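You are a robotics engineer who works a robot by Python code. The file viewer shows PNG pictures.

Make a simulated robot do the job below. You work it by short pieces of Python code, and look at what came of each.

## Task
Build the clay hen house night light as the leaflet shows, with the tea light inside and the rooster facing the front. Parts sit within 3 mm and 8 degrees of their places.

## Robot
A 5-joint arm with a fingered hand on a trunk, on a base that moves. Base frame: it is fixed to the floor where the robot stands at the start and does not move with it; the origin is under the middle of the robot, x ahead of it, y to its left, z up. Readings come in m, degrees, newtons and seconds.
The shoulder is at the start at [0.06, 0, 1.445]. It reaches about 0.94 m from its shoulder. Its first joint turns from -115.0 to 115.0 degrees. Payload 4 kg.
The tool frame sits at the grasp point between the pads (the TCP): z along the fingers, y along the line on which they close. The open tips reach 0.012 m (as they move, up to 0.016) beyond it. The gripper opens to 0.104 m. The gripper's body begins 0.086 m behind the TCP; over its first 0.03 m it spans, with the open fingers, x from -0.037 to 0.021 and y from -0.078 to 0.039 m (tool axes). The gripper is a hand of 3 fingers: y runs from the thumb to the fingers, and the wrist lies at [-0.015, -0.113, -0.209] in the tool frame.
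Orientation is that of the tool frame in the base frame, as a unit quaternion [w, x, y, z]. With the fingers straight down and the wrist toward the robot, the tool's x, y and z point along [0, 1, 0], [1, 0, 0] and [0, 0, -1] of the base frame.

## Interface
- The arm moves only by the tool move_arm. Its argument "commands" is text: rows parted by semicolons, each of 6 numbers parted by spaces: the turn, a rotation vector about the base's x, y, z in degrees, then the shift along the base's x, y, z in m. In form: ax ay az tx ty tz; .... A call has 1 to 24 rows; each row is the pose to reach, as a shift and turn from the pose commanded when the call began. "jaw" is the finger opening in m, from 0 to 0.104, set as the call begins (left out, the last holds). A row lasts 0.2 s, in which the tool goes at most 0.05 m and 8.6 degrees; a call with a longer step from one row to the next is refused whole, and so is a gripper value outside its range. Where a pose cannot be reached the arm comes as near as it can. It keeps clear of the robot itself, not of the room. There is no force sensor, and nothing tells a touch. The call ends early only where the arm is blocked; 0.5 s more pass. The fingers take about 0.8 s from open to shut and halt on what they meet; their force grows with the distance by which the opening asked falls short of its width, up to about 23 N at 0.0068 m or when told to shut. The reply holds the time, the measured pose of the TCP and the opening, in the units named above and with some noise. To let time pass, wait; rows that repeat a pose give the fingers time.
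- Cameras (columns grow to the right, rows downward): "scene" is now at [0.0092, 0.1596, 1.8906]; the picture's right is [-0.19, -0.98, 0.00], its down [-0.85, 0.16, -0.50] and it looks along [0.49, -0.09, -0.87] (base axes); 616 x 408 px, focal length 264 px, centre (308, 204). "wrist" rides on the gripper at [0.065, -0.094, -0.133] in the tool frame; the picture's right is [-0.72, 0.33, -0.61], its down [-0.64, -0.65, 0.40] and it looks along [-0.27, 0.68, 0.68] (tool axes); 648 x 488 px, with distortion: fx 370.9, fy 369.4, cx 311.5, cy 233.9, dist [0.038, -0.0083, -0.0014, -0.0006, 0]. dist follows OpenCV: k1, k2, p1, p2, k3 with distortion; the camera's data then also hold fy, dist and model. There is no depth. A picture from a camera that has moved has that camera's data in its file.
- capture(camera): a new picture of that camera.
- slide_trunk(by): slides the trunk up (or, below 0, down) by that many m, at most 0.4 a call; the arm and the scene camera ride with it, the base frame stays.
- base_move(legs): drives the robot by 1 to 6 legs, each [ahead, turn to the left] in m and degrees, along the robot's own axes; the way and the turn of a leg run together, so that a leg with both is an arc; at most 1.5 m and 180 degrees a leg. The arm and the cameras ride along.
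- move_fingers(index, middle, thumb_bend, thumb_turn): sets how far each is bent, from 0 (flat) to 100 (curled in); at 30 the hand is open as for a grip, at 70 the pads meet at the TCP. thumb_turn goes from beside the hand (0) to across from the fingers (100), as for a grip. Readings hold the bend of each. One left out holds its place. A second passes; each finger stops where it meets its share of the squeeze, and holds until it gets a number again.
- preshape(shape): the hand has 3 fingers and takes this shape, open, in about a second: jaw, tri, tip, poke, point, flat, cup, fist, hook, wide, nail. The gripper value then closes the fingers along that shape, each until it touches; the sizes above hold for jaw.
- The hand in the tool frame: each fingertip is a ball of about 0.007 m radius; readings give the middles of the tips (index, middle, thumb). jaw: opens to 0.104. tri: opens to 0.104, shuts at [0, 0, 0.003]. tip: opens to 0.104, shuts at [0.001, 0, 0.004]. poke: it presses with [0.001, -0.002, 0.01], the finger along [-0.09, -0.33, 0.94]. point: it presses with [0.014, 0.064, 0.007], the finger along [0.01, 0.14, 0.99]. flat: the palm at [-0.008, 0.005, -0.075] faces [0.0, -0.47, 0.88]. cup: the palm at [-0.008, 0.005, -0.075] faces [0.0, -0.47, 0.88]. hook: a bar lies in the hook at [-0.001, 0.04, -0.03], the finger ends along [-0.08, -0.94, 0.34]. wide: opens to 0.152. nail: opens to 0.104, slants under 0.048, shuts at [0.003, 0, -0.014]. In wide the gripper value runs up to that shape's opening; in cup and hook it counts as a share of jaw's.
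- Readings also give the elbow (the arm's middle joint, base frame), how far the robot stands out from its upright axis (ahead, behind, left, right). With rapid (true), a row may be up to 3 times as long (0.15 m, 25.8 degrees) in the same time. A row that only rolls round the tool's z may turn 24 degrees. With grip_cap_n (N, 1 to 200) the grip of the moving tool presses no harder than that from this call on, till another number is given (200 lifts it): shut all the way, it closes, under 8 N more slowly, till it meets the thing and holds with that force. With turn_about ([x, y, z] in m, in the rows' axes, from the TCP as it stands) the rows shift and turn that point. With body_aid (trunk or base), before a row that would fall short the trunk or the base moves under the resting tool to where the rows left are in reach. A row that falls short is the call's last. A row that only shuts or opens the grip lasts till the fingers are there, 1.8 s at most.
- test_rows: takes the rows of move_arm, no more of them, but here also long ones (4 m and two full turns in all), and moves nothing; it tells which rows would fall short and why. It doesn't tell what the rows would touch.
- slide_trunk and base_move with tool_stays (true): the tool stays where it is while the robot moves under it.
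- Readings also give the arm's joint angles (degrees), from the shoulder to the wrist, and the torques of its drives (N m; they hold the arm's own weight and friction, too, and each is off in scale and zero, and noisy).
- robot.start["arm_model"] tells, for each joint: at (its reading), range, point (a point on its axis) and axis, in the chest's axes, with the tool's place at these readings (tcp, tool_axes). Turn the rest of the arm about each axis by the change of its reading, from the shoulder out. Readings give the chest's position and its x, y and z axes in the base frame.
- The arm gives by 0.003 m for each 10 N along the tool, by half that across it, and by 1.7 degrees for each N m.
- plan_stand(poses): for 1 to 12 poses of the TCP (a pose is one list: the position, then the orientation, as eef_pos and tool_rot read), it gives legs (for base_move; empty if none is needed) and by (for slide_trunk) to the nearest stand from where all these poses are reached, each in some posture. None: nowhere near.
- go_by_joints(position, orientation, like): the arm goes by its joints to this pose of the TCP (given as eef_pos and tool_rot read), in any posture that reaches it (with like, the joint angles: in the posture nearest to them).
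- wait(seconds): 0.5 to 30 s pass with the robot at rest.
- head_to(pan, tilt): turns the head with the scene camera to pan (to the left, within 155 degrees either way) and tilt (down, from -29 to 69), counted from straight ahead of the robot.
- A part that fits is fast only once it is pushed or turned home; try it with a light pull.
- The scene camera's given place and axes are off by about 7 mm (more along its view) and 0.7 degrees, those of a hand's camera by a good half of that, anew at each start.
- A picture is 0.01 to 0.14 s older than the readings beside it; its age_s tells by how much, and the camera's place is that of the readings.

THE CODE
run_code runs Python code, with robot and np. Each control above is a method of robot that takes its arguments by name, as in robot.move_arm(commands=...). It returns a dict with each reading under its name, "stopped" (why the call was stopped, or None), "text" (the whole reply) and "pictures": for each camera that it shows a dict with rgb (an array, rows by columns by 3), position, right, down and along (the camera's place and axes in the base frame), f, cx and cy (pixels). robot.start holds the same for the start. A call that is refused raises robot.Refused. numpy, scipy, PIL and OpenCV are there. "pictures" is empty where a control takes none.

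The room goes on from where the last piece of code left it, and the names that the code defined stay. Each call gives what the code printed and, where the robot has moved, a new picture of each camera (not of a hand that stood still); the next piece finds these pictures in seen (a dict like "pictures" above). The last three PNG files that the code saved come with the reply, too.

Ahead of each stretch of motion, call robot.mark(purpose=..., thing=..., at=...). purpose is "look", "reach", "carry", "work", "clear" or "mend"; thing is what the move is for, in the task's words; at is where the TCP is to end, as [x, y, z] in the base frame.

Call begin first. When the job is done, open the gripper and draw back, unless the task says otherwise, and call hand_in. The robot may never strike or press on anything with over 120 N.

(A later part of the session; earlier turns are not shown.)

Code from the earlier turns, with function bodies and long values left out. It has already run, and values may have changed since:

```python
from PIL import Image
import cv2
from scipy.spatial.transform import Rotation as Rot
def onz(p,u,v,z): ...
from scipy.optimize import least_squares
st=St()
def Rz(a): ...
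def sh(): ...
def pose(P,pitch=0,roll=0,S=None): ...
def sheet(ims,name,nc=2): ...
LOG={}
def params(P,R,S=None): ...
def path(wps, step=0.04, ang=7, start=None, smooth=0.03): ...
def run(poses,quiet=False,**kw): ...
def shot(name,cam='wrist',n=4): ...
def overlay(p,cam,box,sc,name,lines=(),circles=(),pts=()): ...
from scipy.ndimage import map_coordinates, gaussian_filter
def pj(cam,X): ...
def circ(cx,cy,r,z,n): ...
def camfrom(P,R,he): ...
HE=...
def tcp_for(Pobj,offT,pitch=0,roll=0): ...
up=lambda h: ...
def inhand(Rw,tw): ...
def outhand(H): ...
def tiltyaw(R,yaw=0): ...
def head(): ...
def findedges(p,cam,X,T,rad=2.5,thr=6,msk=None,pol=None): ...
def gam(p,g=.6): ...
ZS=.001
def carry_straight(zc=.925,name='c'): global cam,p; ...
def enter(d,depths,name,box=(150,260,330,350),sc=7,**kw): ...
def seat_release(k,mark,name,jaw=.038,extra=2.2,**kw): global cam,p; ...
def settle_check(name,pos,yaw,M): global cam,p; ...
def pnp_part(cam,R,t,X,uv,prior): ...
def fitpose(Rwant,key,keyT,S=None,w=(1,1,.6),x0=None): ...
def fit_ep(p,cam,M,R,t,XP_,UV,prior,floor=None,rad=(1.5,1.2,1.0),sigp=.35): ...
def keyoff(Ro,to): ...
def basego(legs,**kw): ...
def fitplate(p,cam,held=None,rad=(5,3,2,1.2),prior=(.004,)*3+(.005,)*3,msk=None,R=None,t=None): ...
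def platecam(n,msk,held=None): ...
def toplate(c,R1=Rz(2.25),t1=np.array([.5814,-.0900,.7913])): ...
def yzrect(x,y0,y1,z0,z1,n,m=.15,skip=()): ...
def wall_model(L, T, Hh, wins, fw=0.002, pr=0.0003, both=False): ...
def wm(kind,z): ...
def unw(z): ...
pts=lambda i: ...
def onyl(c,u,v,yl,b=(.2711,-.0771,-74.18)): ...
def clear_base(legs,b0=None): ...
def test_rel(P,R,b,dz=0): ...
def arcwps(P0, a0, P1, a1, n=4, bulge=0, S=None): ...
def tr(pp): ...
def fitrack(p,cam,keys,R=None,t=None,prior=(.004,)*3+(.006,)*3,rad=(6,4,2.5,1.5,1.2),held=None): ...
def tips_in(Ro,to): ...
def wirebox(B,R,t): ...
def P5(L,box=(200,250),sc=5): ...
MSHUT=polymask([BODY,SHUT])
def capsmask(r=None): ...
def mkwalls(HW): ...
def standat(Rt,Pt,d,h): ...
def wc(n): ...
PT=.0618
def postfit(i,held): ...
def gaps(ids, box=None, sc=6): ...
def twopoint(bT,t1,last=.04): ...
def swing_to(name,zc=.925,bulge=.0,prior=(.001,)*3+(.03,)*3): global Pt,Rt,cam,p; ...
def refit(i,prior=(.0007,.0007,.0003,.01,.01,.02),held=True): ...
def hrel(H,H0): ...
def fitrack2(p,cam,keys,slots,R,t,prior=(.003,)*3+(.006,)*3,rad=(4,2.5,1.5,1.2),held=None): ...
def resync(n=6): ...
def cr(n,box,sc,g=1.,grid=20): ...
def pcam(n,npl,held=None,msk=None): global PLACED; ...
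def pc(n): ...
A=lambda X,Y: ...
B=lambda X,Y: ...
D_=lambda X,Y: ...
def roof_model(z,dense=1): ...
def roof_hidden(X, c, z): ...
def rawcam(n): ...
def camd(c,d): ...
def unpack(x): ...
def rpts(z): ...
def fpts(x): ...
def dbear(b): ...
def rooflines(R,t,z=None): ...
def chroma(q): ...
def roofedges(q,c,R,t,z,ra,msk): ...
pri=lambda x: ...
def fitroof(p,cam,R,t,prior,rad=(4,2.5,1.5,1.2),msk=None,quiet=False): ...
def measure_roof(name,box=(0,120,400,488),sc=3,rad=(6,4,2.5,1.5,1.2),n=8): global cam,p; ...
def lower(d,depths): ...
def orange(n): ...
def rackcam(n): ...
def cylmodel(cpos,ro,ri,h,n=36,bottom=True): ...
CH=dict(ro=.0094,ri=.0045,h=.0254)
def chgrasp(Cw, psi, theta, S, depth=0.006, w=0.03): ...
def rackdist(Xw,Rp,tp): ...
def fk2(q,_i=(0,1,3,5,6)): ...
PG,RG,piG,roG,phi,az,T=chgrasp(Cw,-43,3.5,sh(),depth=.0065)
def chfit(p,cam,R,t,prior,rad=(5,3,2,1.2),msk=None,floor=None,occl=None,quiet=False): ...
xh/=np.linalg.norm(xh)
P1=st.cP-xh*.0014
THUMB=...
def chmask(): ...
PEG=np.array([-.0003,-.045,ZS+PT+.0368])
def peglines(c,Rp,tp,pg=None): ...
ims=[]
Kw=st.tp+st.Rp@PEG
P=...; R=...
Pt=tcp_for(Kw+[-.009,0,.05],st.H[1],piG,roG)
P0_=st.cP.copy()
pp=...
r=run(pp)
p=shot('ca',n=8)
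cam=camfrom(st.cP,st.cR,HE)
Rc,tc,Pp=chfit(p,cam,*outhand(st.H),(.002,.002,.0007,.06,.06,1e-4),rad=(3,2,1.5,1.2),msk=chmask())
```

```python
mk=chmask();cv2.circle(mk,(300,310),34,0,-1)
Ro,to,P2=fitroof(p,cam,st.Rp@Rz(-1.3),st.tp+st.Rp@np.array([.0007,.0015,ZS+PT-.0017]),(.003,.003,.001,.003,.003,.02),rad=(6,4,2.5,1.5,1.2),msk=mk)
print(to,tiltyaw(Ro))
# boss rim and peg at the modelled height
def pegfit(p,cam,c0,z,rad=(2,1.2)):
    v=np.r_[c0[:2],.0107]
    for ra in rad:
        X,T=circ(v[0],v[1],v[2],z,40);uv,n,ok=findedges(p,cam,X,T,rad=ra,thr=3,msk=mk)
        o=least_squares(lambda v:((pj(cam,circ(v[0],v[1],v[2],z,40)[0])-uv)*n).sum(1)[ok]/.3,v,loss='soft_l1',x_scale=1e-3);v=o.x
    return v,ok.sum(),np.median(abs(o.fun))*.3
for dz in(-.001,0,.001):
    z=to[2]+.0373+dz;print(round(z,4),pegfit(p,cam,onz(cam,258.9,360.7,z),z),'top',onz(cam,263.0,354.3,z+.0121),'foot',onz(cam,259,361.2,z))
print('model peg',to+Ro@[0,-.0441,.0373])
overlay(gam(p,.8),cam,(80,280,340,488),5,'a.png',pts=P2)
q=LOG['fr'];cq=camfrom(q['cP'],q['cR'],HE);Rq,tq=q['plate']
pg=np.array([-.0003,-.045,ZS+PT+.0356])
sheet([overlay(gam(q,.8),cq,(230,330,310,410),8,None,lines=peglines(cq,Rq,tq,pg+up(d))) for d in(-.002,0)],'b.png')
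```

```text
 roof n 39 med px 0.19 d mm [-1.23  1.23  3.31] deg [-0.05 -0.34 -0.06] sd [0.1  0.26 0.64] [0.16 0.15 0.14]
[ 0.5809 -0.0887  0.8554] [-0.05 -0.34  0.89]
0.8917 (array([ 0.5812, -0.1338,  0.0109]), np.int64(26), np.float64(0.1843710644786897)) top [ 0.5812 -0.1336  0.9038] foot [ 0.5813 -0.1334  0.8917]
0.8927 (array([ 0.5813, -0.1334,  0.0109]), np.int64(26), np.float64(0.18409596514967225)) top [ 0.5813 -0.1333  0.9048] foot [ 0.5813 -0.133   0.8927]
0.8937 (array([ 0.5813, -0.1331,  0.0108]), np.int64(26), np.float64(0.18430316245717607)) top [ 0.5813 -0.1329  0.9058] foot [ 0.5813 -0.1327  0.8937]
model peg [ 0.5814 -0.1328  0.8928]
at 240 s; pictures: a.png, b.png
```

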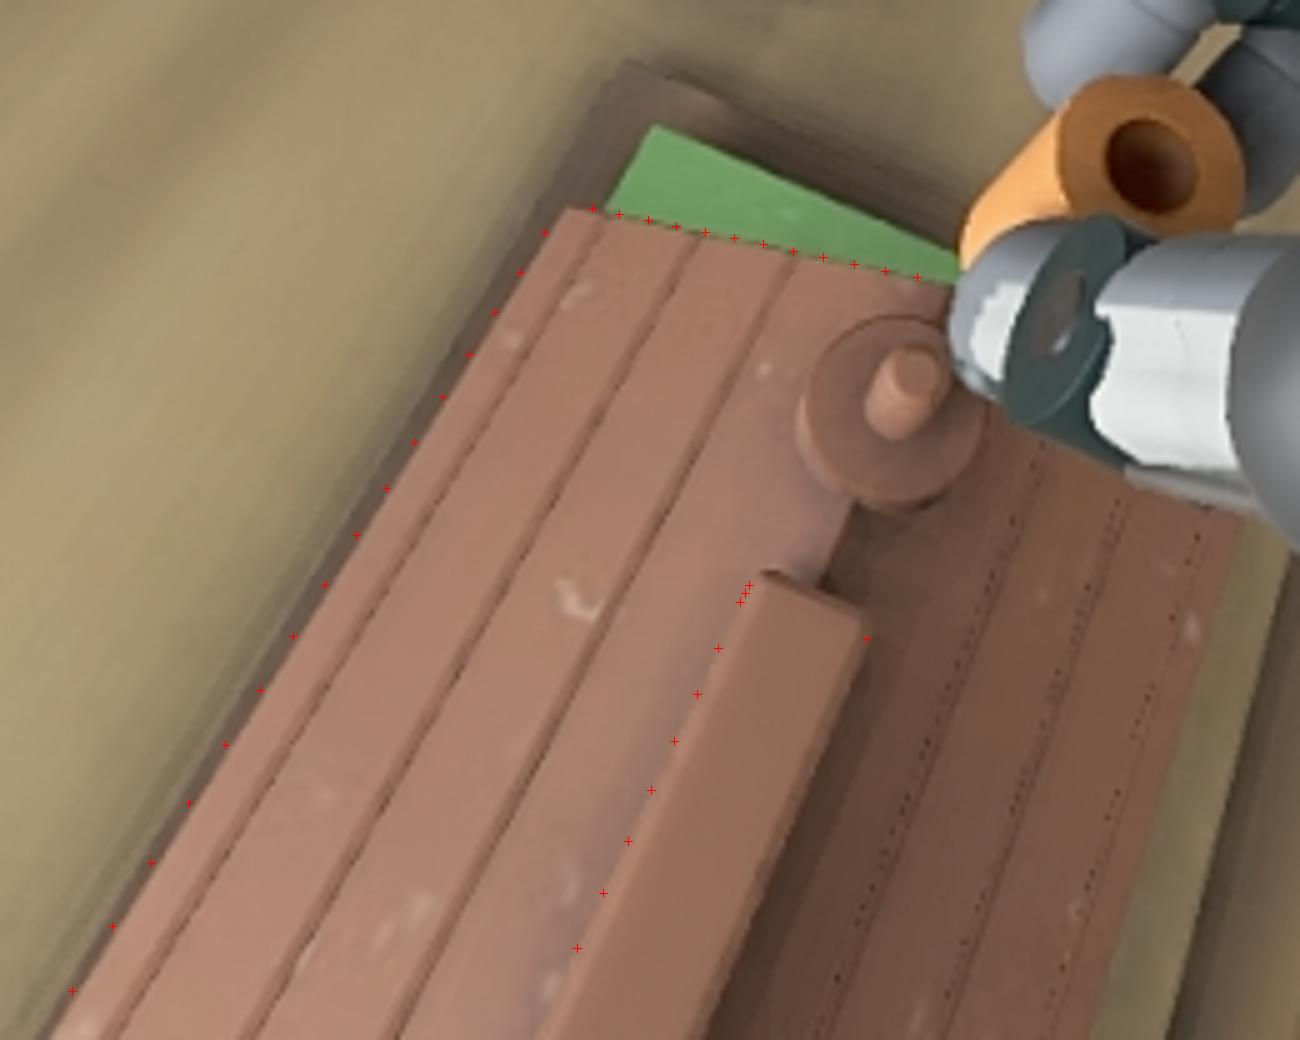

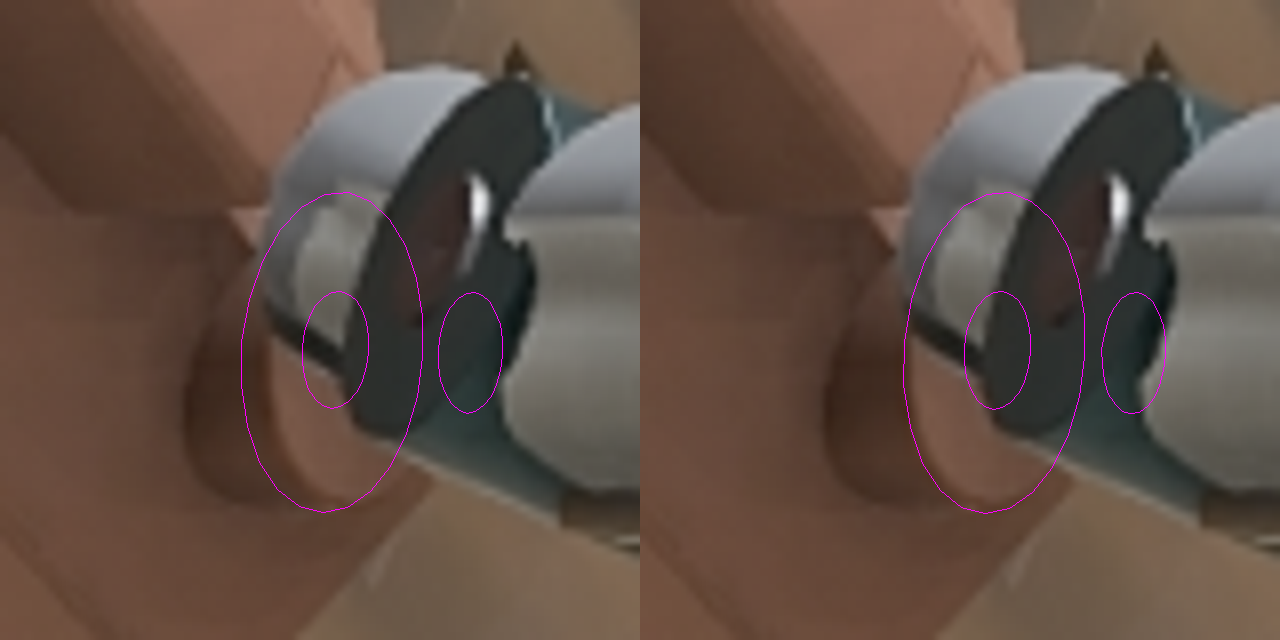

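```python
from scipy.ndimage import gaussian_filter
def dog(q):
    if '_dog' not in q:
        g=np.log(q['rgb'].astype(float)@[.5,.35,.15]+8);q['_dog']=gaussian_filter(g,.9)-gaussian_filter(g,3.)
    return q['_dog']
ZB=.890
v,_,_=pegfit(p,cam,onz(cam,258.9,360.7,ZB),ZB);top=onz(cam,263.0,354.3,ZB+.0121);print(v,top)
Kw=np.r_[(v[:2]+top[:2])/2,ZB];Rro=Rz(.9);tro=Kw-Rro@[0,-.0441,.0362]
def rooftemplate(q,c,Rro,tro,msk):
    vv,uu=np.mgrid[250:484,4:400];D=dog(q);gy,gx=np.gradient(D);s=(np.hypot(gx,gy)[vv,uu]>.006)&(cv2.erode(msk,np.ones((13,13),np.uint8))[vv,uu]>0)
    uv=np.c_[uu[s],vv[s]].astype(float)
    K=np.array([[c['f'],0,c['cx']],[0,c['fy'],c['cy']],[0,0,1.]]);xy=cv2.undistortPoints(uv[:,None],K,np.array(c['dist']))[:,0]
    d=(xy[:,:1]*c['right']+xy[:,1:]*c['down']+c['along'])@Rro;o=Rro.T@(c['position']-tro);best=np.full(len(uv),9.)
    k=(.0336-.0047)/.0517
    for sx in(-1,1):
        nrm=np.array([sx*k,0,1]);t=(.0336-o@nrm)/(d@nrm);X=o+d*t[:,None];ok=(X[:,0]*sx>=0)&(X[:,0]*sx<.0532)&(abs(X[:,1])<.0632);best=np.where(ok,np.minimum(best,t),best)
    t=(.0455-o[2])/d[:,2];X=o+d*t[:,None];ok=(abs(X[:,0])<.0085)&(X[:,1]>-.0205)&(X[:,1]<.035);best=np.where(ok,t,best)
    X=o+d*best[:,None];ok=(best<1)&(np.hypot(X[:,0],X[:,1]+.0441)>.016)
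    return X[ok],D[vv[s],uu[s]][ok]
TX,TI=rooftemplate(p,cam,Rro,tro,mk);print(len(TX))
def rooftrack(q,c,R,t,prior=(.003,.003,.002,.002,.002,.004)):
    D=dog(q);prior=np.array(prior);m_=cv2.erode(mk,np.ones((13,13),np.uint8));piv=np.array([0,-.0441,.0362])
    def ap(z):
        R_=Rot.from_rotvec(z[3:]).as_matrix()@R;return R_,t+z[:3]+R@piv-R_@piv
    def smp(z,ok=None):
        R_,t_=ap(z);uv=pj(c,TX@R_.T+t_)
        if ok is None: return (uv[:,1]<482)&(uv[:,0]>5)&(m_[uv[:,1].round().astype(int).clip(0,487),uv[:,0].round().astype(int).clip(0,647)]>0)
        return map_coordinates(D,[uv[ok,1],uv[ok,0]],order=1,mode='nearest')
    z=np.zeros(6);ok=smp(z);best=None
    for dx in np.arange(-.003,.0031,.0005):
        for dy in np.arange(-.003,.0031,.0005):
            z=np.r_[dx,dy,0,0,0,0];s=np.corrcoef(smp(z,ok),TI[ok])[0,1]
            if best is None or s>best[0]:best=s,z
    z=best[1];ok=smp(z)
    def f(z):
        a=smp(z,ok);a=a*TI[ok].std()/a.std();return np.r_[(a-TI[ok])/.06,z/prior]
    o=least_squares(f,z,x_scale=1e-3,diff_step=None,loss='soft_l1',f_scale=1.);z=o.x;sd=np.sqrt(np.diag(np.linalg.inv(o.jac.T@o.jac)))
    print(' roof track n',ok.sum(),'corr %.2f'%np.corrcoef(smp(z,ok),TI[ok])[0,1],'d',(z[:3]*1000).round(2),np.degrees(z[3:]).round(2),'sd',(sd[:3]*1000).round(2))
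    return ap(z)
def chmeasure(name,track=True):
    global p,cam,Rro,tro,Kw,Rc,tc
    p=shot(name,n=5);cam=camfrom(st.cP,st.cR,HE)
    Rc,tc,Pp=chfit(p,cam,*outhand(st.H),(.002,.002,.0007,.06,.06,1e-4),rad=(3,2,1.5,1.2),msk=chmask());st.H=inhand(Rc,tc)
    if track: Rro,tro=rooftrack(p,cam,Rro,tro);Kw=tro+Rro@[0,-.0441,.0362]
    ax=Rc[:,2];print(name,'axis lean deg',np.degrees(ax[:2]).round(2),'bottom off mm',((tc-Kw)*1000).round(2),'tips',tips_in(Rc,tc).ravel())
    overlay(gam(p,.8),cam,(200,260,360,410),7,'a.png',pts=Pp,lines=peglines(cam,Rro,tro,np.array([0,-.0441,.0362])))
chmeasure('ca2')
```

```text
[ 0.5812 -0.1344  0.011 ] [ 0.5812 -0.1343  0.9021]
11286
 chimney n 71 med px 0.12 d mm [-0.03 -0.19 -0.3 ] deg [-0.16 -0.04 -0.  ] sd [0.04 0.25 0.39] [0.45 0.16 0.01]
 roof track n 11189 corr 1.00 d [0. 0. 0.] [-0. -0. -0.] sd [0.02 0.04 0.16]
ca2 axis lean deg [-7.15 -1.61] bottom off mm [-6.12 -2.32 49.53] tips [ 14.4  -2.   20.1   4.7 -16.1  14.3  -8.4  10.1  19.1]
at 240 s; pictures: a.png
```

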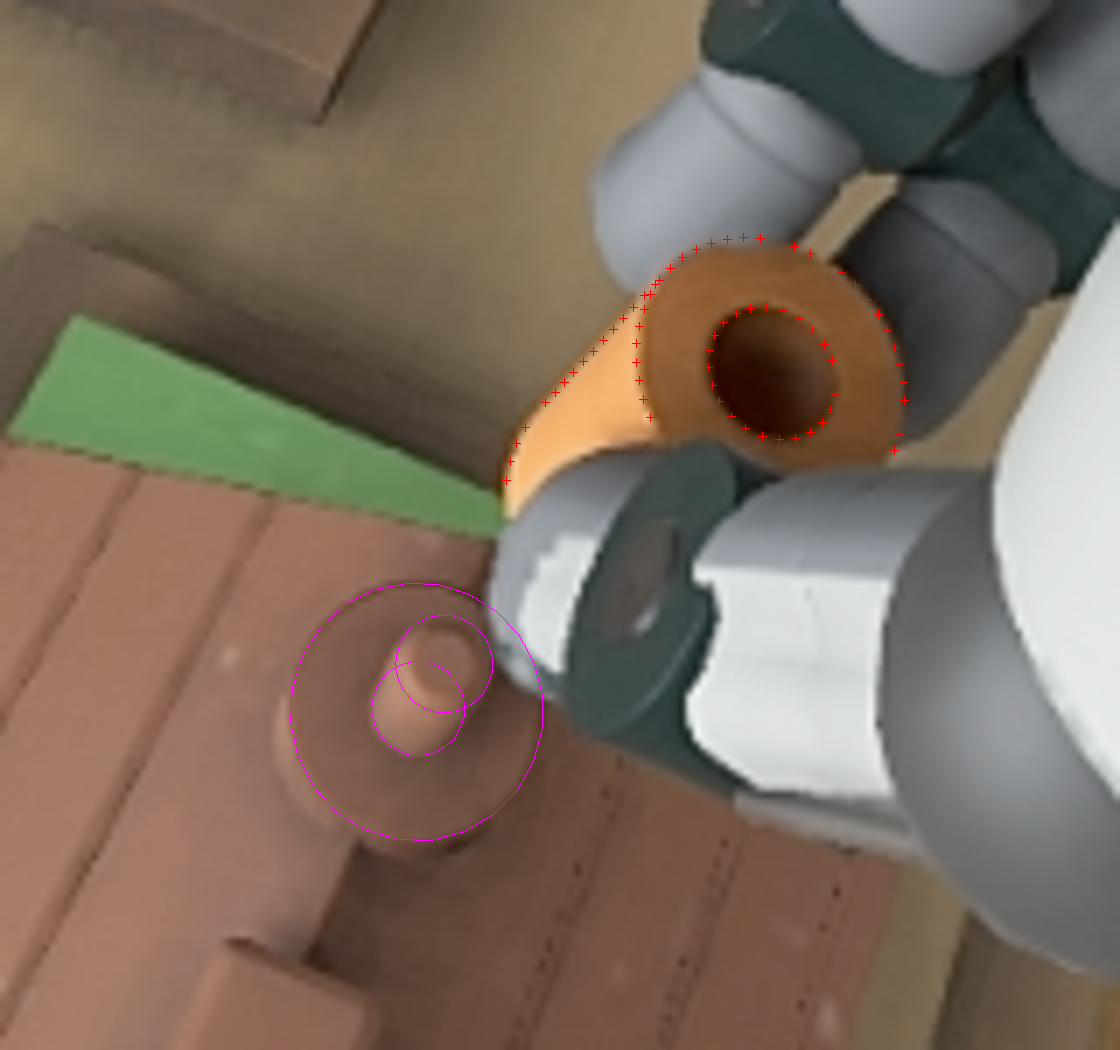

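```python
def chaim(h,dxy=(0,0),keep=False):
    K_=Kw+np.r_[dxy,h];x0=np.array(params(st.cP,st.cR)[:2])
    def f(x):
        P=tcp_for(K_,st.H[1],*x);return (pose(P,*x)[1]@st.H[0][:,2])[:2]
    x=x0 if keep else least_squares(f,x0).x
    return tcp_for(K_,st.H[1],*x),*x
Pt,pi,ro=chaim(.016);print(Pt,pi,ro,params(*pose(Pt,pi,ro))[3]-head())
pp=path([(Pt+up(.012),pi,ro),(Pt,pi,ro)],step=.012,ang=4,smooth=.008);print(len(pp),tr(pp))
r=run(pp);print(r['joint torques'])
chmeasure('cb')
```

```text
[ 0.5831 -0.1365  0.9274] 0.897854909186403 23.933098871666836 -103.82322740146705
6 every row is in reach
t 242.1 P [ 0.5834 -0.1365  0.9266] err mm [ 0.3369 -0.0338 -0.8058] rot [ 0.03 -0.23 -0.05] w 0.0123 q [103.7  77.5 116.2 -51.6  24.2] chest 1.4451
[-0.84, -16.82, -0.18, 0.52, 0.0, -0.75, 0.19]
 chimney n 72 med px 0.15 d mm [-0.01 -0.09 -0.14] deg [-0.04 -0.25 -0.  ] sd [0.04 0.27 0.38] [0.44 0.18 0.01]
 roof track n 10735 corr 0.92 d [ 0.16 -0.52 -0.36] [0.6  0.08 0.19] sd [0.02 0.05 0.15]
cb axis lean deg [-0.25  0.04] bottom off mm [-0.1   0.42 16.22] tips [ 14.4  -1.9  20.2   4.6 -16.   14.5  -8.5  10.2  19.2]
at 242 s; pictures: scene, wrist, a.png
```

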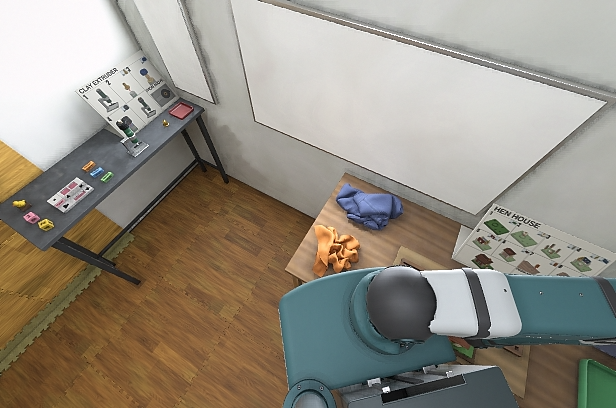

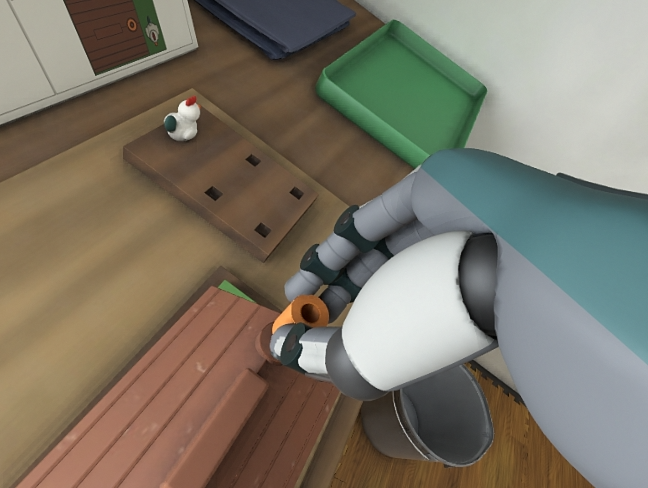

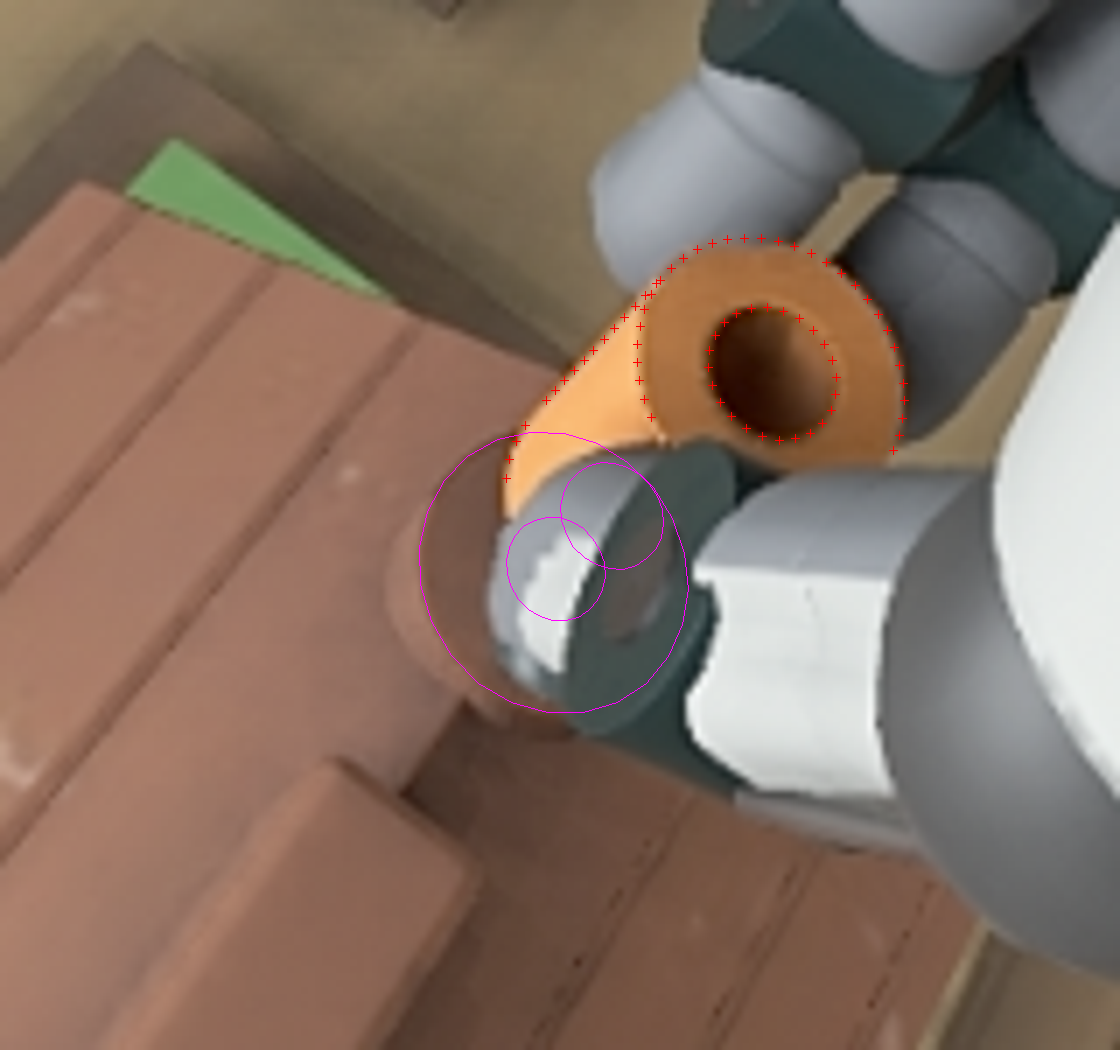

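```python
pi,ro=params(st.cP,st.cR)[:2];P1=st.cP+np.array([0,-.0006,0])
r=run([pose(P1+up(-h),pi,ro) for h in(.002,.004,.006,.008)]);print(r['joint torques'],r['fingertips'])
chmeasure('cd')
```

```text
t 243.2 P [ 0.5826 -0.1356  0.9201] err mm [-0.4631  1.4662  0.6942] rot [ 0.03 -0.1  -0.12] w 0.0128 q [103.8  78.7 114.9 -51.6  24.2] chest 1.4451
[-0.17, -17.11, -0.26, 0.43, 0.02, -0.62, 0.14] [[0.0063, 0.0103, 0.0048], [-0.0116, 0.012, 0.004], [-0.0001, -0.0136, 0.0018]]
 chimney n 70 med px 0.14 d mm [ 0.11 -0.42  0.24] deg [3.62 0.61 0.  ] sd [0.04 0.27 0.38] [0.4  0.18 0.01]
 roof track n 10471 corr 0.92 d [-0.05  0.51 -0.31] [-0.01  0.12  0.  ] sd [0.02 0.05 0.15]
cd axis lean deg [ 0.35 -3.58] bottom off mm [-0.11 -0.01  8.8 ] tips [ 14.8  -1.6  18.7   4.4 -15.9  15.1  -7.5   9.3  19.2]
at 243 s; pictures: scene, wrist, a.png
```

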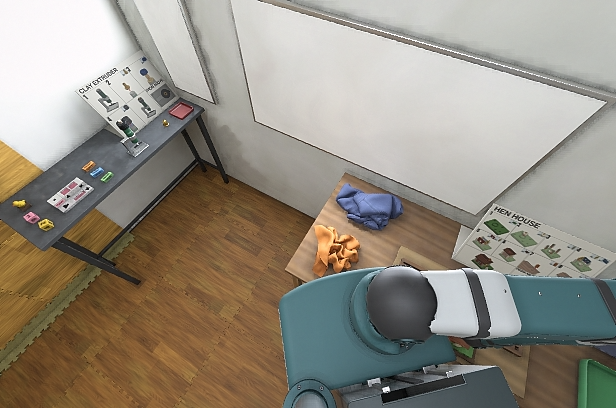

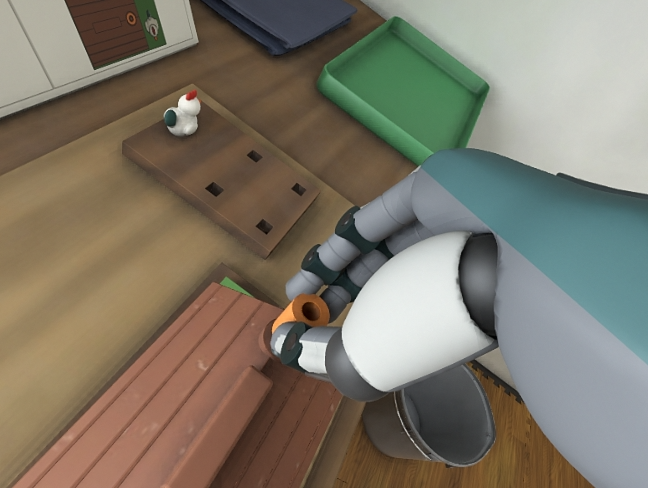

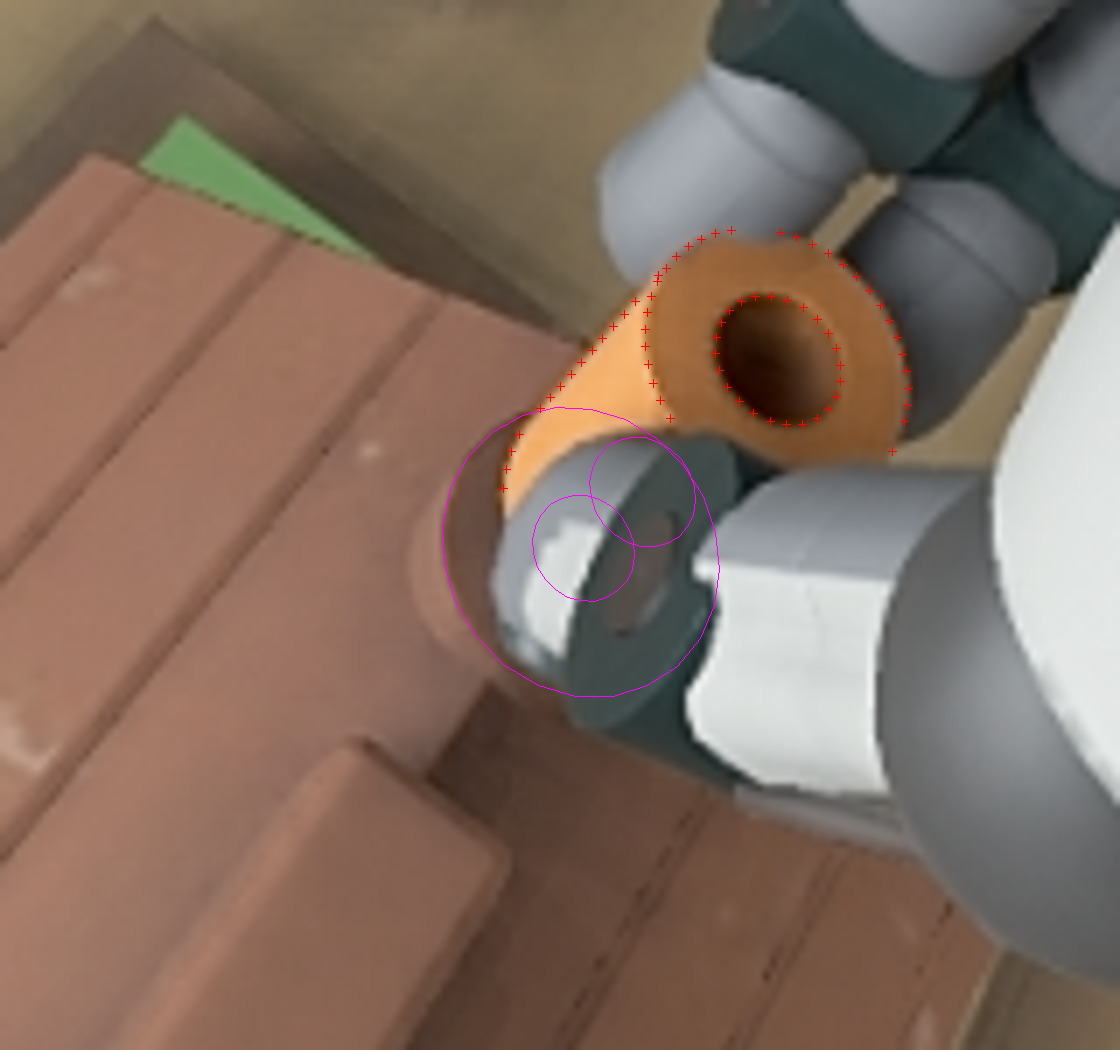

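```python
P1=st.cP+np.array([0,.0002,0])
r=run([pose(P1+up(-h),pi,ro) for h in(.0015,.0032)]);print(r['joint torques'],r['fingertips'])
chmeasure('ce')
```

```text
t 243.8 P [ 0.5839 -0.1355  0.9165] err mm [0.8369 1.3662 0.2942] rot [ 0.03 -0.1  -0.14] w 0.0128 q [103.8  79.2 114.6 -51.8  24.2] chest 1.4451
[-0.52, -16.92, -0.33, 0.68, 0.04, -0.58, 0.14] [[0.0063, 0.0103, 0.0048], [-0.0116, 0.012, 0.004], [-0.0001, -0.0136, 0.0018]]
 chimney n 71 med px 0.15 d mm [0.02 0.03 0.06] deg [-0.08 -0.14 -0.  ] sd [0.04 0.24 0.35] [0.35 0.18 0.01]
 roof track n 10326 corr 0.92 d [ 0.35 -0.52 -0.27] [-0.03  0.03  0.02] sd [0.02 0.05 0.14]
ce axis lean deg [ 0.21 -3.5 ] bottom off mm [-0.41  0.72  5.93] tips [ 14.9  -1.7  18.6   4.4 -15.9  15.1  -7.5   9.3  19.1]
at 244 s; pictures: scene, wrist, a.png
```

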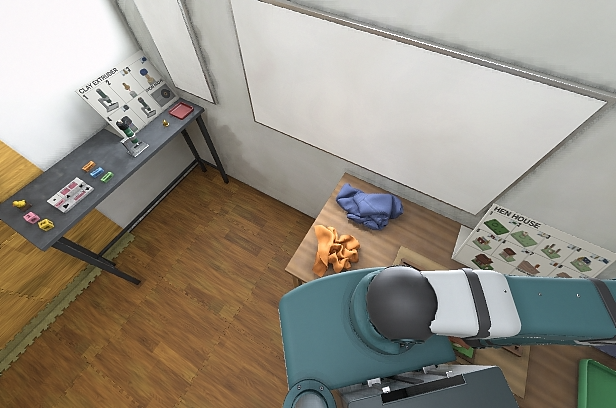

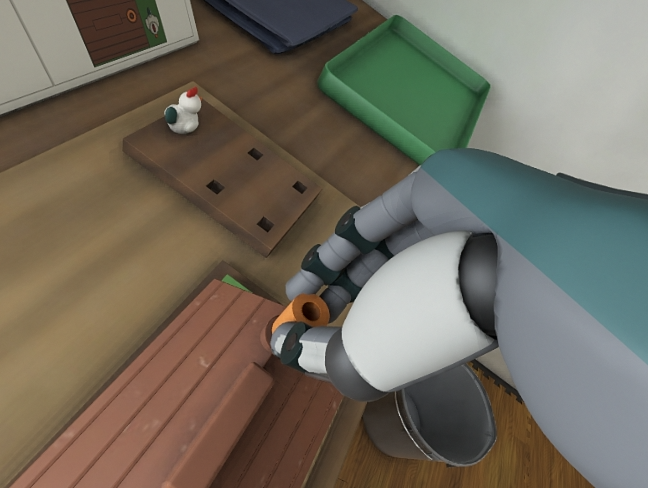

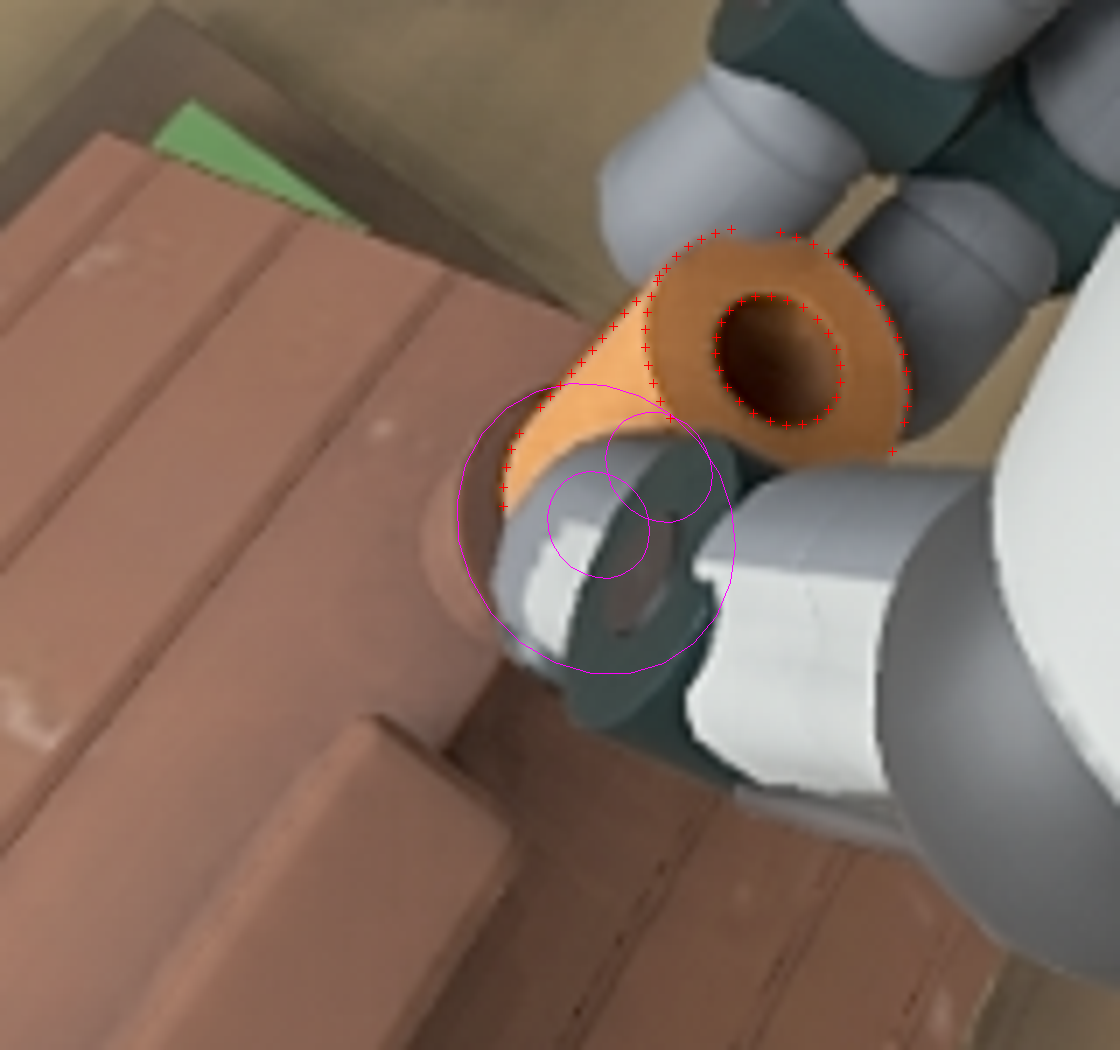

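```python
P1=st.cP+np.array([.0002,-.0003,0])
r=run([pose(P1+up(-h),pi,ro) for h in(.0025,.005,.007)]);print(r['joint torques'],r['fingertips'])
chmeasure('cs')
```

```text
t 244.8 P [ 0.5848 -0.1357  0.9115] err mm [1.5369 1.4662 2.2942] rot [-0.08 -0.23 -0.15] w 0.0131 q [103.8  80.2 113.6 -51.8  24.2] chest 1.4452
[0.36, -15.4, -0.23, 0.31, 0.06, -0.27, 0.03] [[0.0058, 0.0102, 0.0037], [-0.0118, 0.0115, 0.004], [0.0002, -0.0153, 0.0021]]
 chimney n 72 med px 0.15 d mm [-0.29  0.22  0.64] deg [-3.04 -0.59 -0.  ] sd [0.04 0.28 0.39] [0.43 0.18 0.01]
 roof track n 9980 corr 0.91 d [-0.24  0.13 -1.58] [ 0.08  0.02 -0.02] sd [0.02 0.05 0.14]
cs axis lean deg [-0.38 -0.46] bottom off mm [-0.09 -0.42  1.12] tips [ 14.7  -2.2  18.2   4.1 -15.6  13.7  -8.1  10.6  18.9]
at 245 s; pictures: scene, wrist, a.png
```

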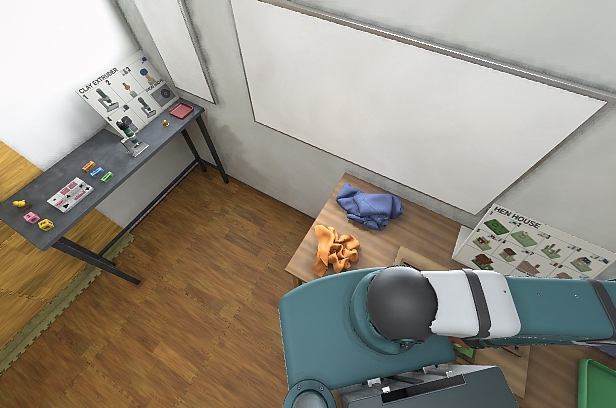

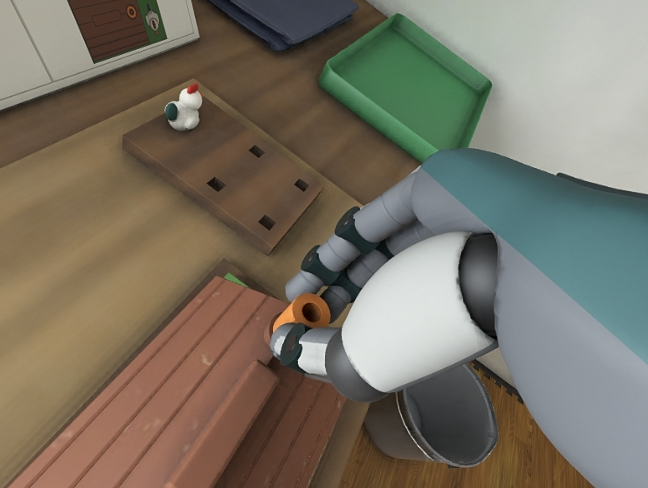

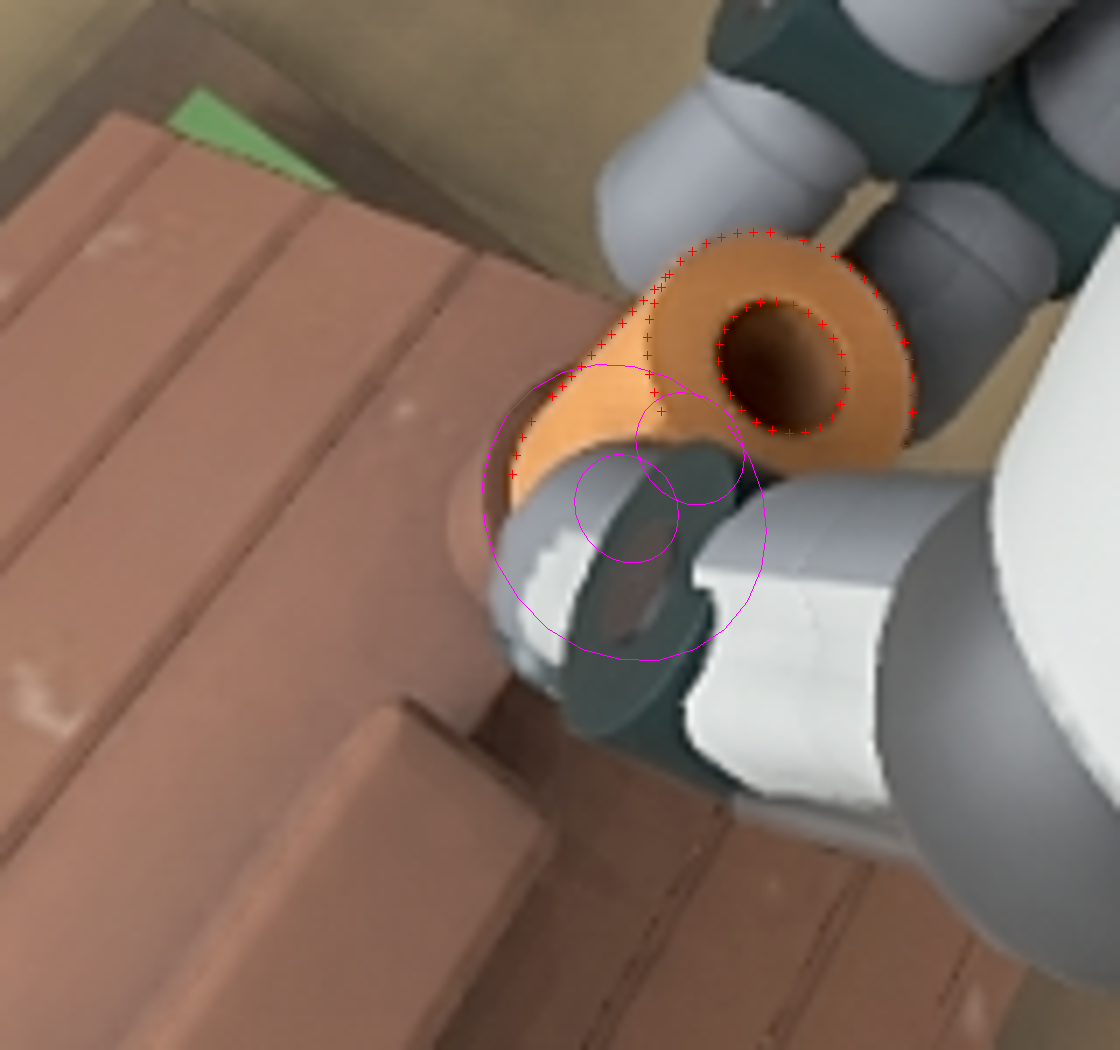

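```python
RH=np.array([.7776,-.300,.8175])
cand=[]
for n,q in LOG.items():
    if 'cP' not in q or q['rgb'].shape[1]!=648: continue
    c=camfrom(q['P'],q['R'],HE);X=RH+[0,.008,-.01];u=pj(c,X)[0];d=X-c['position'];dist=np.linalg.norm(d)
    if d@c['along']/dist<.6 or not(20<u[0]<628 and 20<u[1]<468): continue
    if MSHUT[int(u[1]),int(u[0])]==0: continue
    cand.append((dist,n,u,np.degrees(np.arctan2(-d[1],-d[0])),np.degrees(np.arcsin(-d[2]/dist))))
cand.sort(key=lambda t:t[0])
for c in cand:print(c[1],round(c[0],3),c[2].round(),round(c[3]),round(c[4]))
```

```text
pickB 0.229 [240. 172.] 151 35
heldB 0.262 [161. 170.] 151 45
w11 0.267 [309. 129.] 161 27
w12 0.268 [310. 128.] 161 27
fc 0.279 [375. 413.] 116 22
fg 0.282 [376. 412.] 116 22
fl 0.283 [356. 406.] 117 25
w10 0.284 [271. 139.] 161 33
fh 0.291 [339. 406.] 116 27
pickC 0.304 [297. 202.] 144 24
heldA 0.312 [244. 288.] 142 48
w13 0.318 [214. 155.] 161 42
heldC 0.33 [243. 200.] 144 32
y2s2 0.343 [101.  58.] 125 35
y2s 0.344 [104.  60.] 125 35
C1 0.344 [313.  33.] 118 61
C2 0.345 [314.  31.] 118 60
y2g2 0.351 [102.  69.] 125 36
y2f 0.383 [118. 127.] 124 40
y2r 0.385 [112. 127.] 125 43
cA 0.386 [290. 215.] 152 37
y2a 0.386 [165. 163.] 121 44
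y2e 0.389 [117. 135.] 125 41
y2b 0.389 [118. 135.] 125 42
y2d 0.39 [118. 136.] 124 41
cs 0.396 [186. 110.] 125 40
ce 0.4 [184. 113.] 126 40
cd 0.403 [183. 115.] 126 40
cb 0.406 [182. 121.] 126 41
y2n 0.413 [ 79. 136.] 134 41
ca 0.431 [140. 164.] 128 46
ca2 0.431 [140. 164.] 128 46
y1s 0.438 [212.  71.] 121 25
y1r 0.438 [211.  68.] 121 25
y1f 0.441 [210.  75.] 121 26
y1e 0.467 [210. 118.] 121 32
y1d 0.468 [210. 122.] 121 32
y1b 0.469 [212. 125.] 120 33
y1a 0.477 [212. 139.] 121 35
h4 0.48 [297.  88.] 132 33
y1n 0.496 [168. 126.] 127 33
ch0 0.508 [348. 435.] 110 26
w1 0.578 [277. 108.] 149 40
at 245 s; pictures: none, as the robot has not moved
```

```python
def rcrop(n,sc=None,half=.036,g=.9):
    d=[c for c in cand if c[1]==n][0];w=int(half*371/d[0]*1.15)+2;u=d[2].round().astype(int)
    box=(u[0]-w,u[1]-w,u[0]+w,u[1]+w);sc=sc or max(1,round(640/(2*w)))
    return cr(n,box,sc,g,grid=10).resize((640,640),Image.LANCZOS),box
ims=[]
for n in['pickB','heldB','w11','fl','heldA','C1']:
    im,b=rcrop(n);ims.append(im);print(n,b)
sheet(ims,'a.png',3)
```

```text
pickB (np.int64(172), np.int64(104), np.int64(308), np.int64(240))
heldB (np.int64(101), np.int64(110), np.int64(221), np.int64(230))
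w11 (np.int64(250), np.int64(70), np.int64(368), np.int64(188))
fl (np.int64(300), np.int64(350), np.int64(412), np.int64(462))
heldA (np.int64(193), np.int64(237), np.int64(295), np.int64(339))
C1 (np.int64(267), np.int64(-13), np.int64(359), np.int64(79))
at 245 s; pictures: a.png
```

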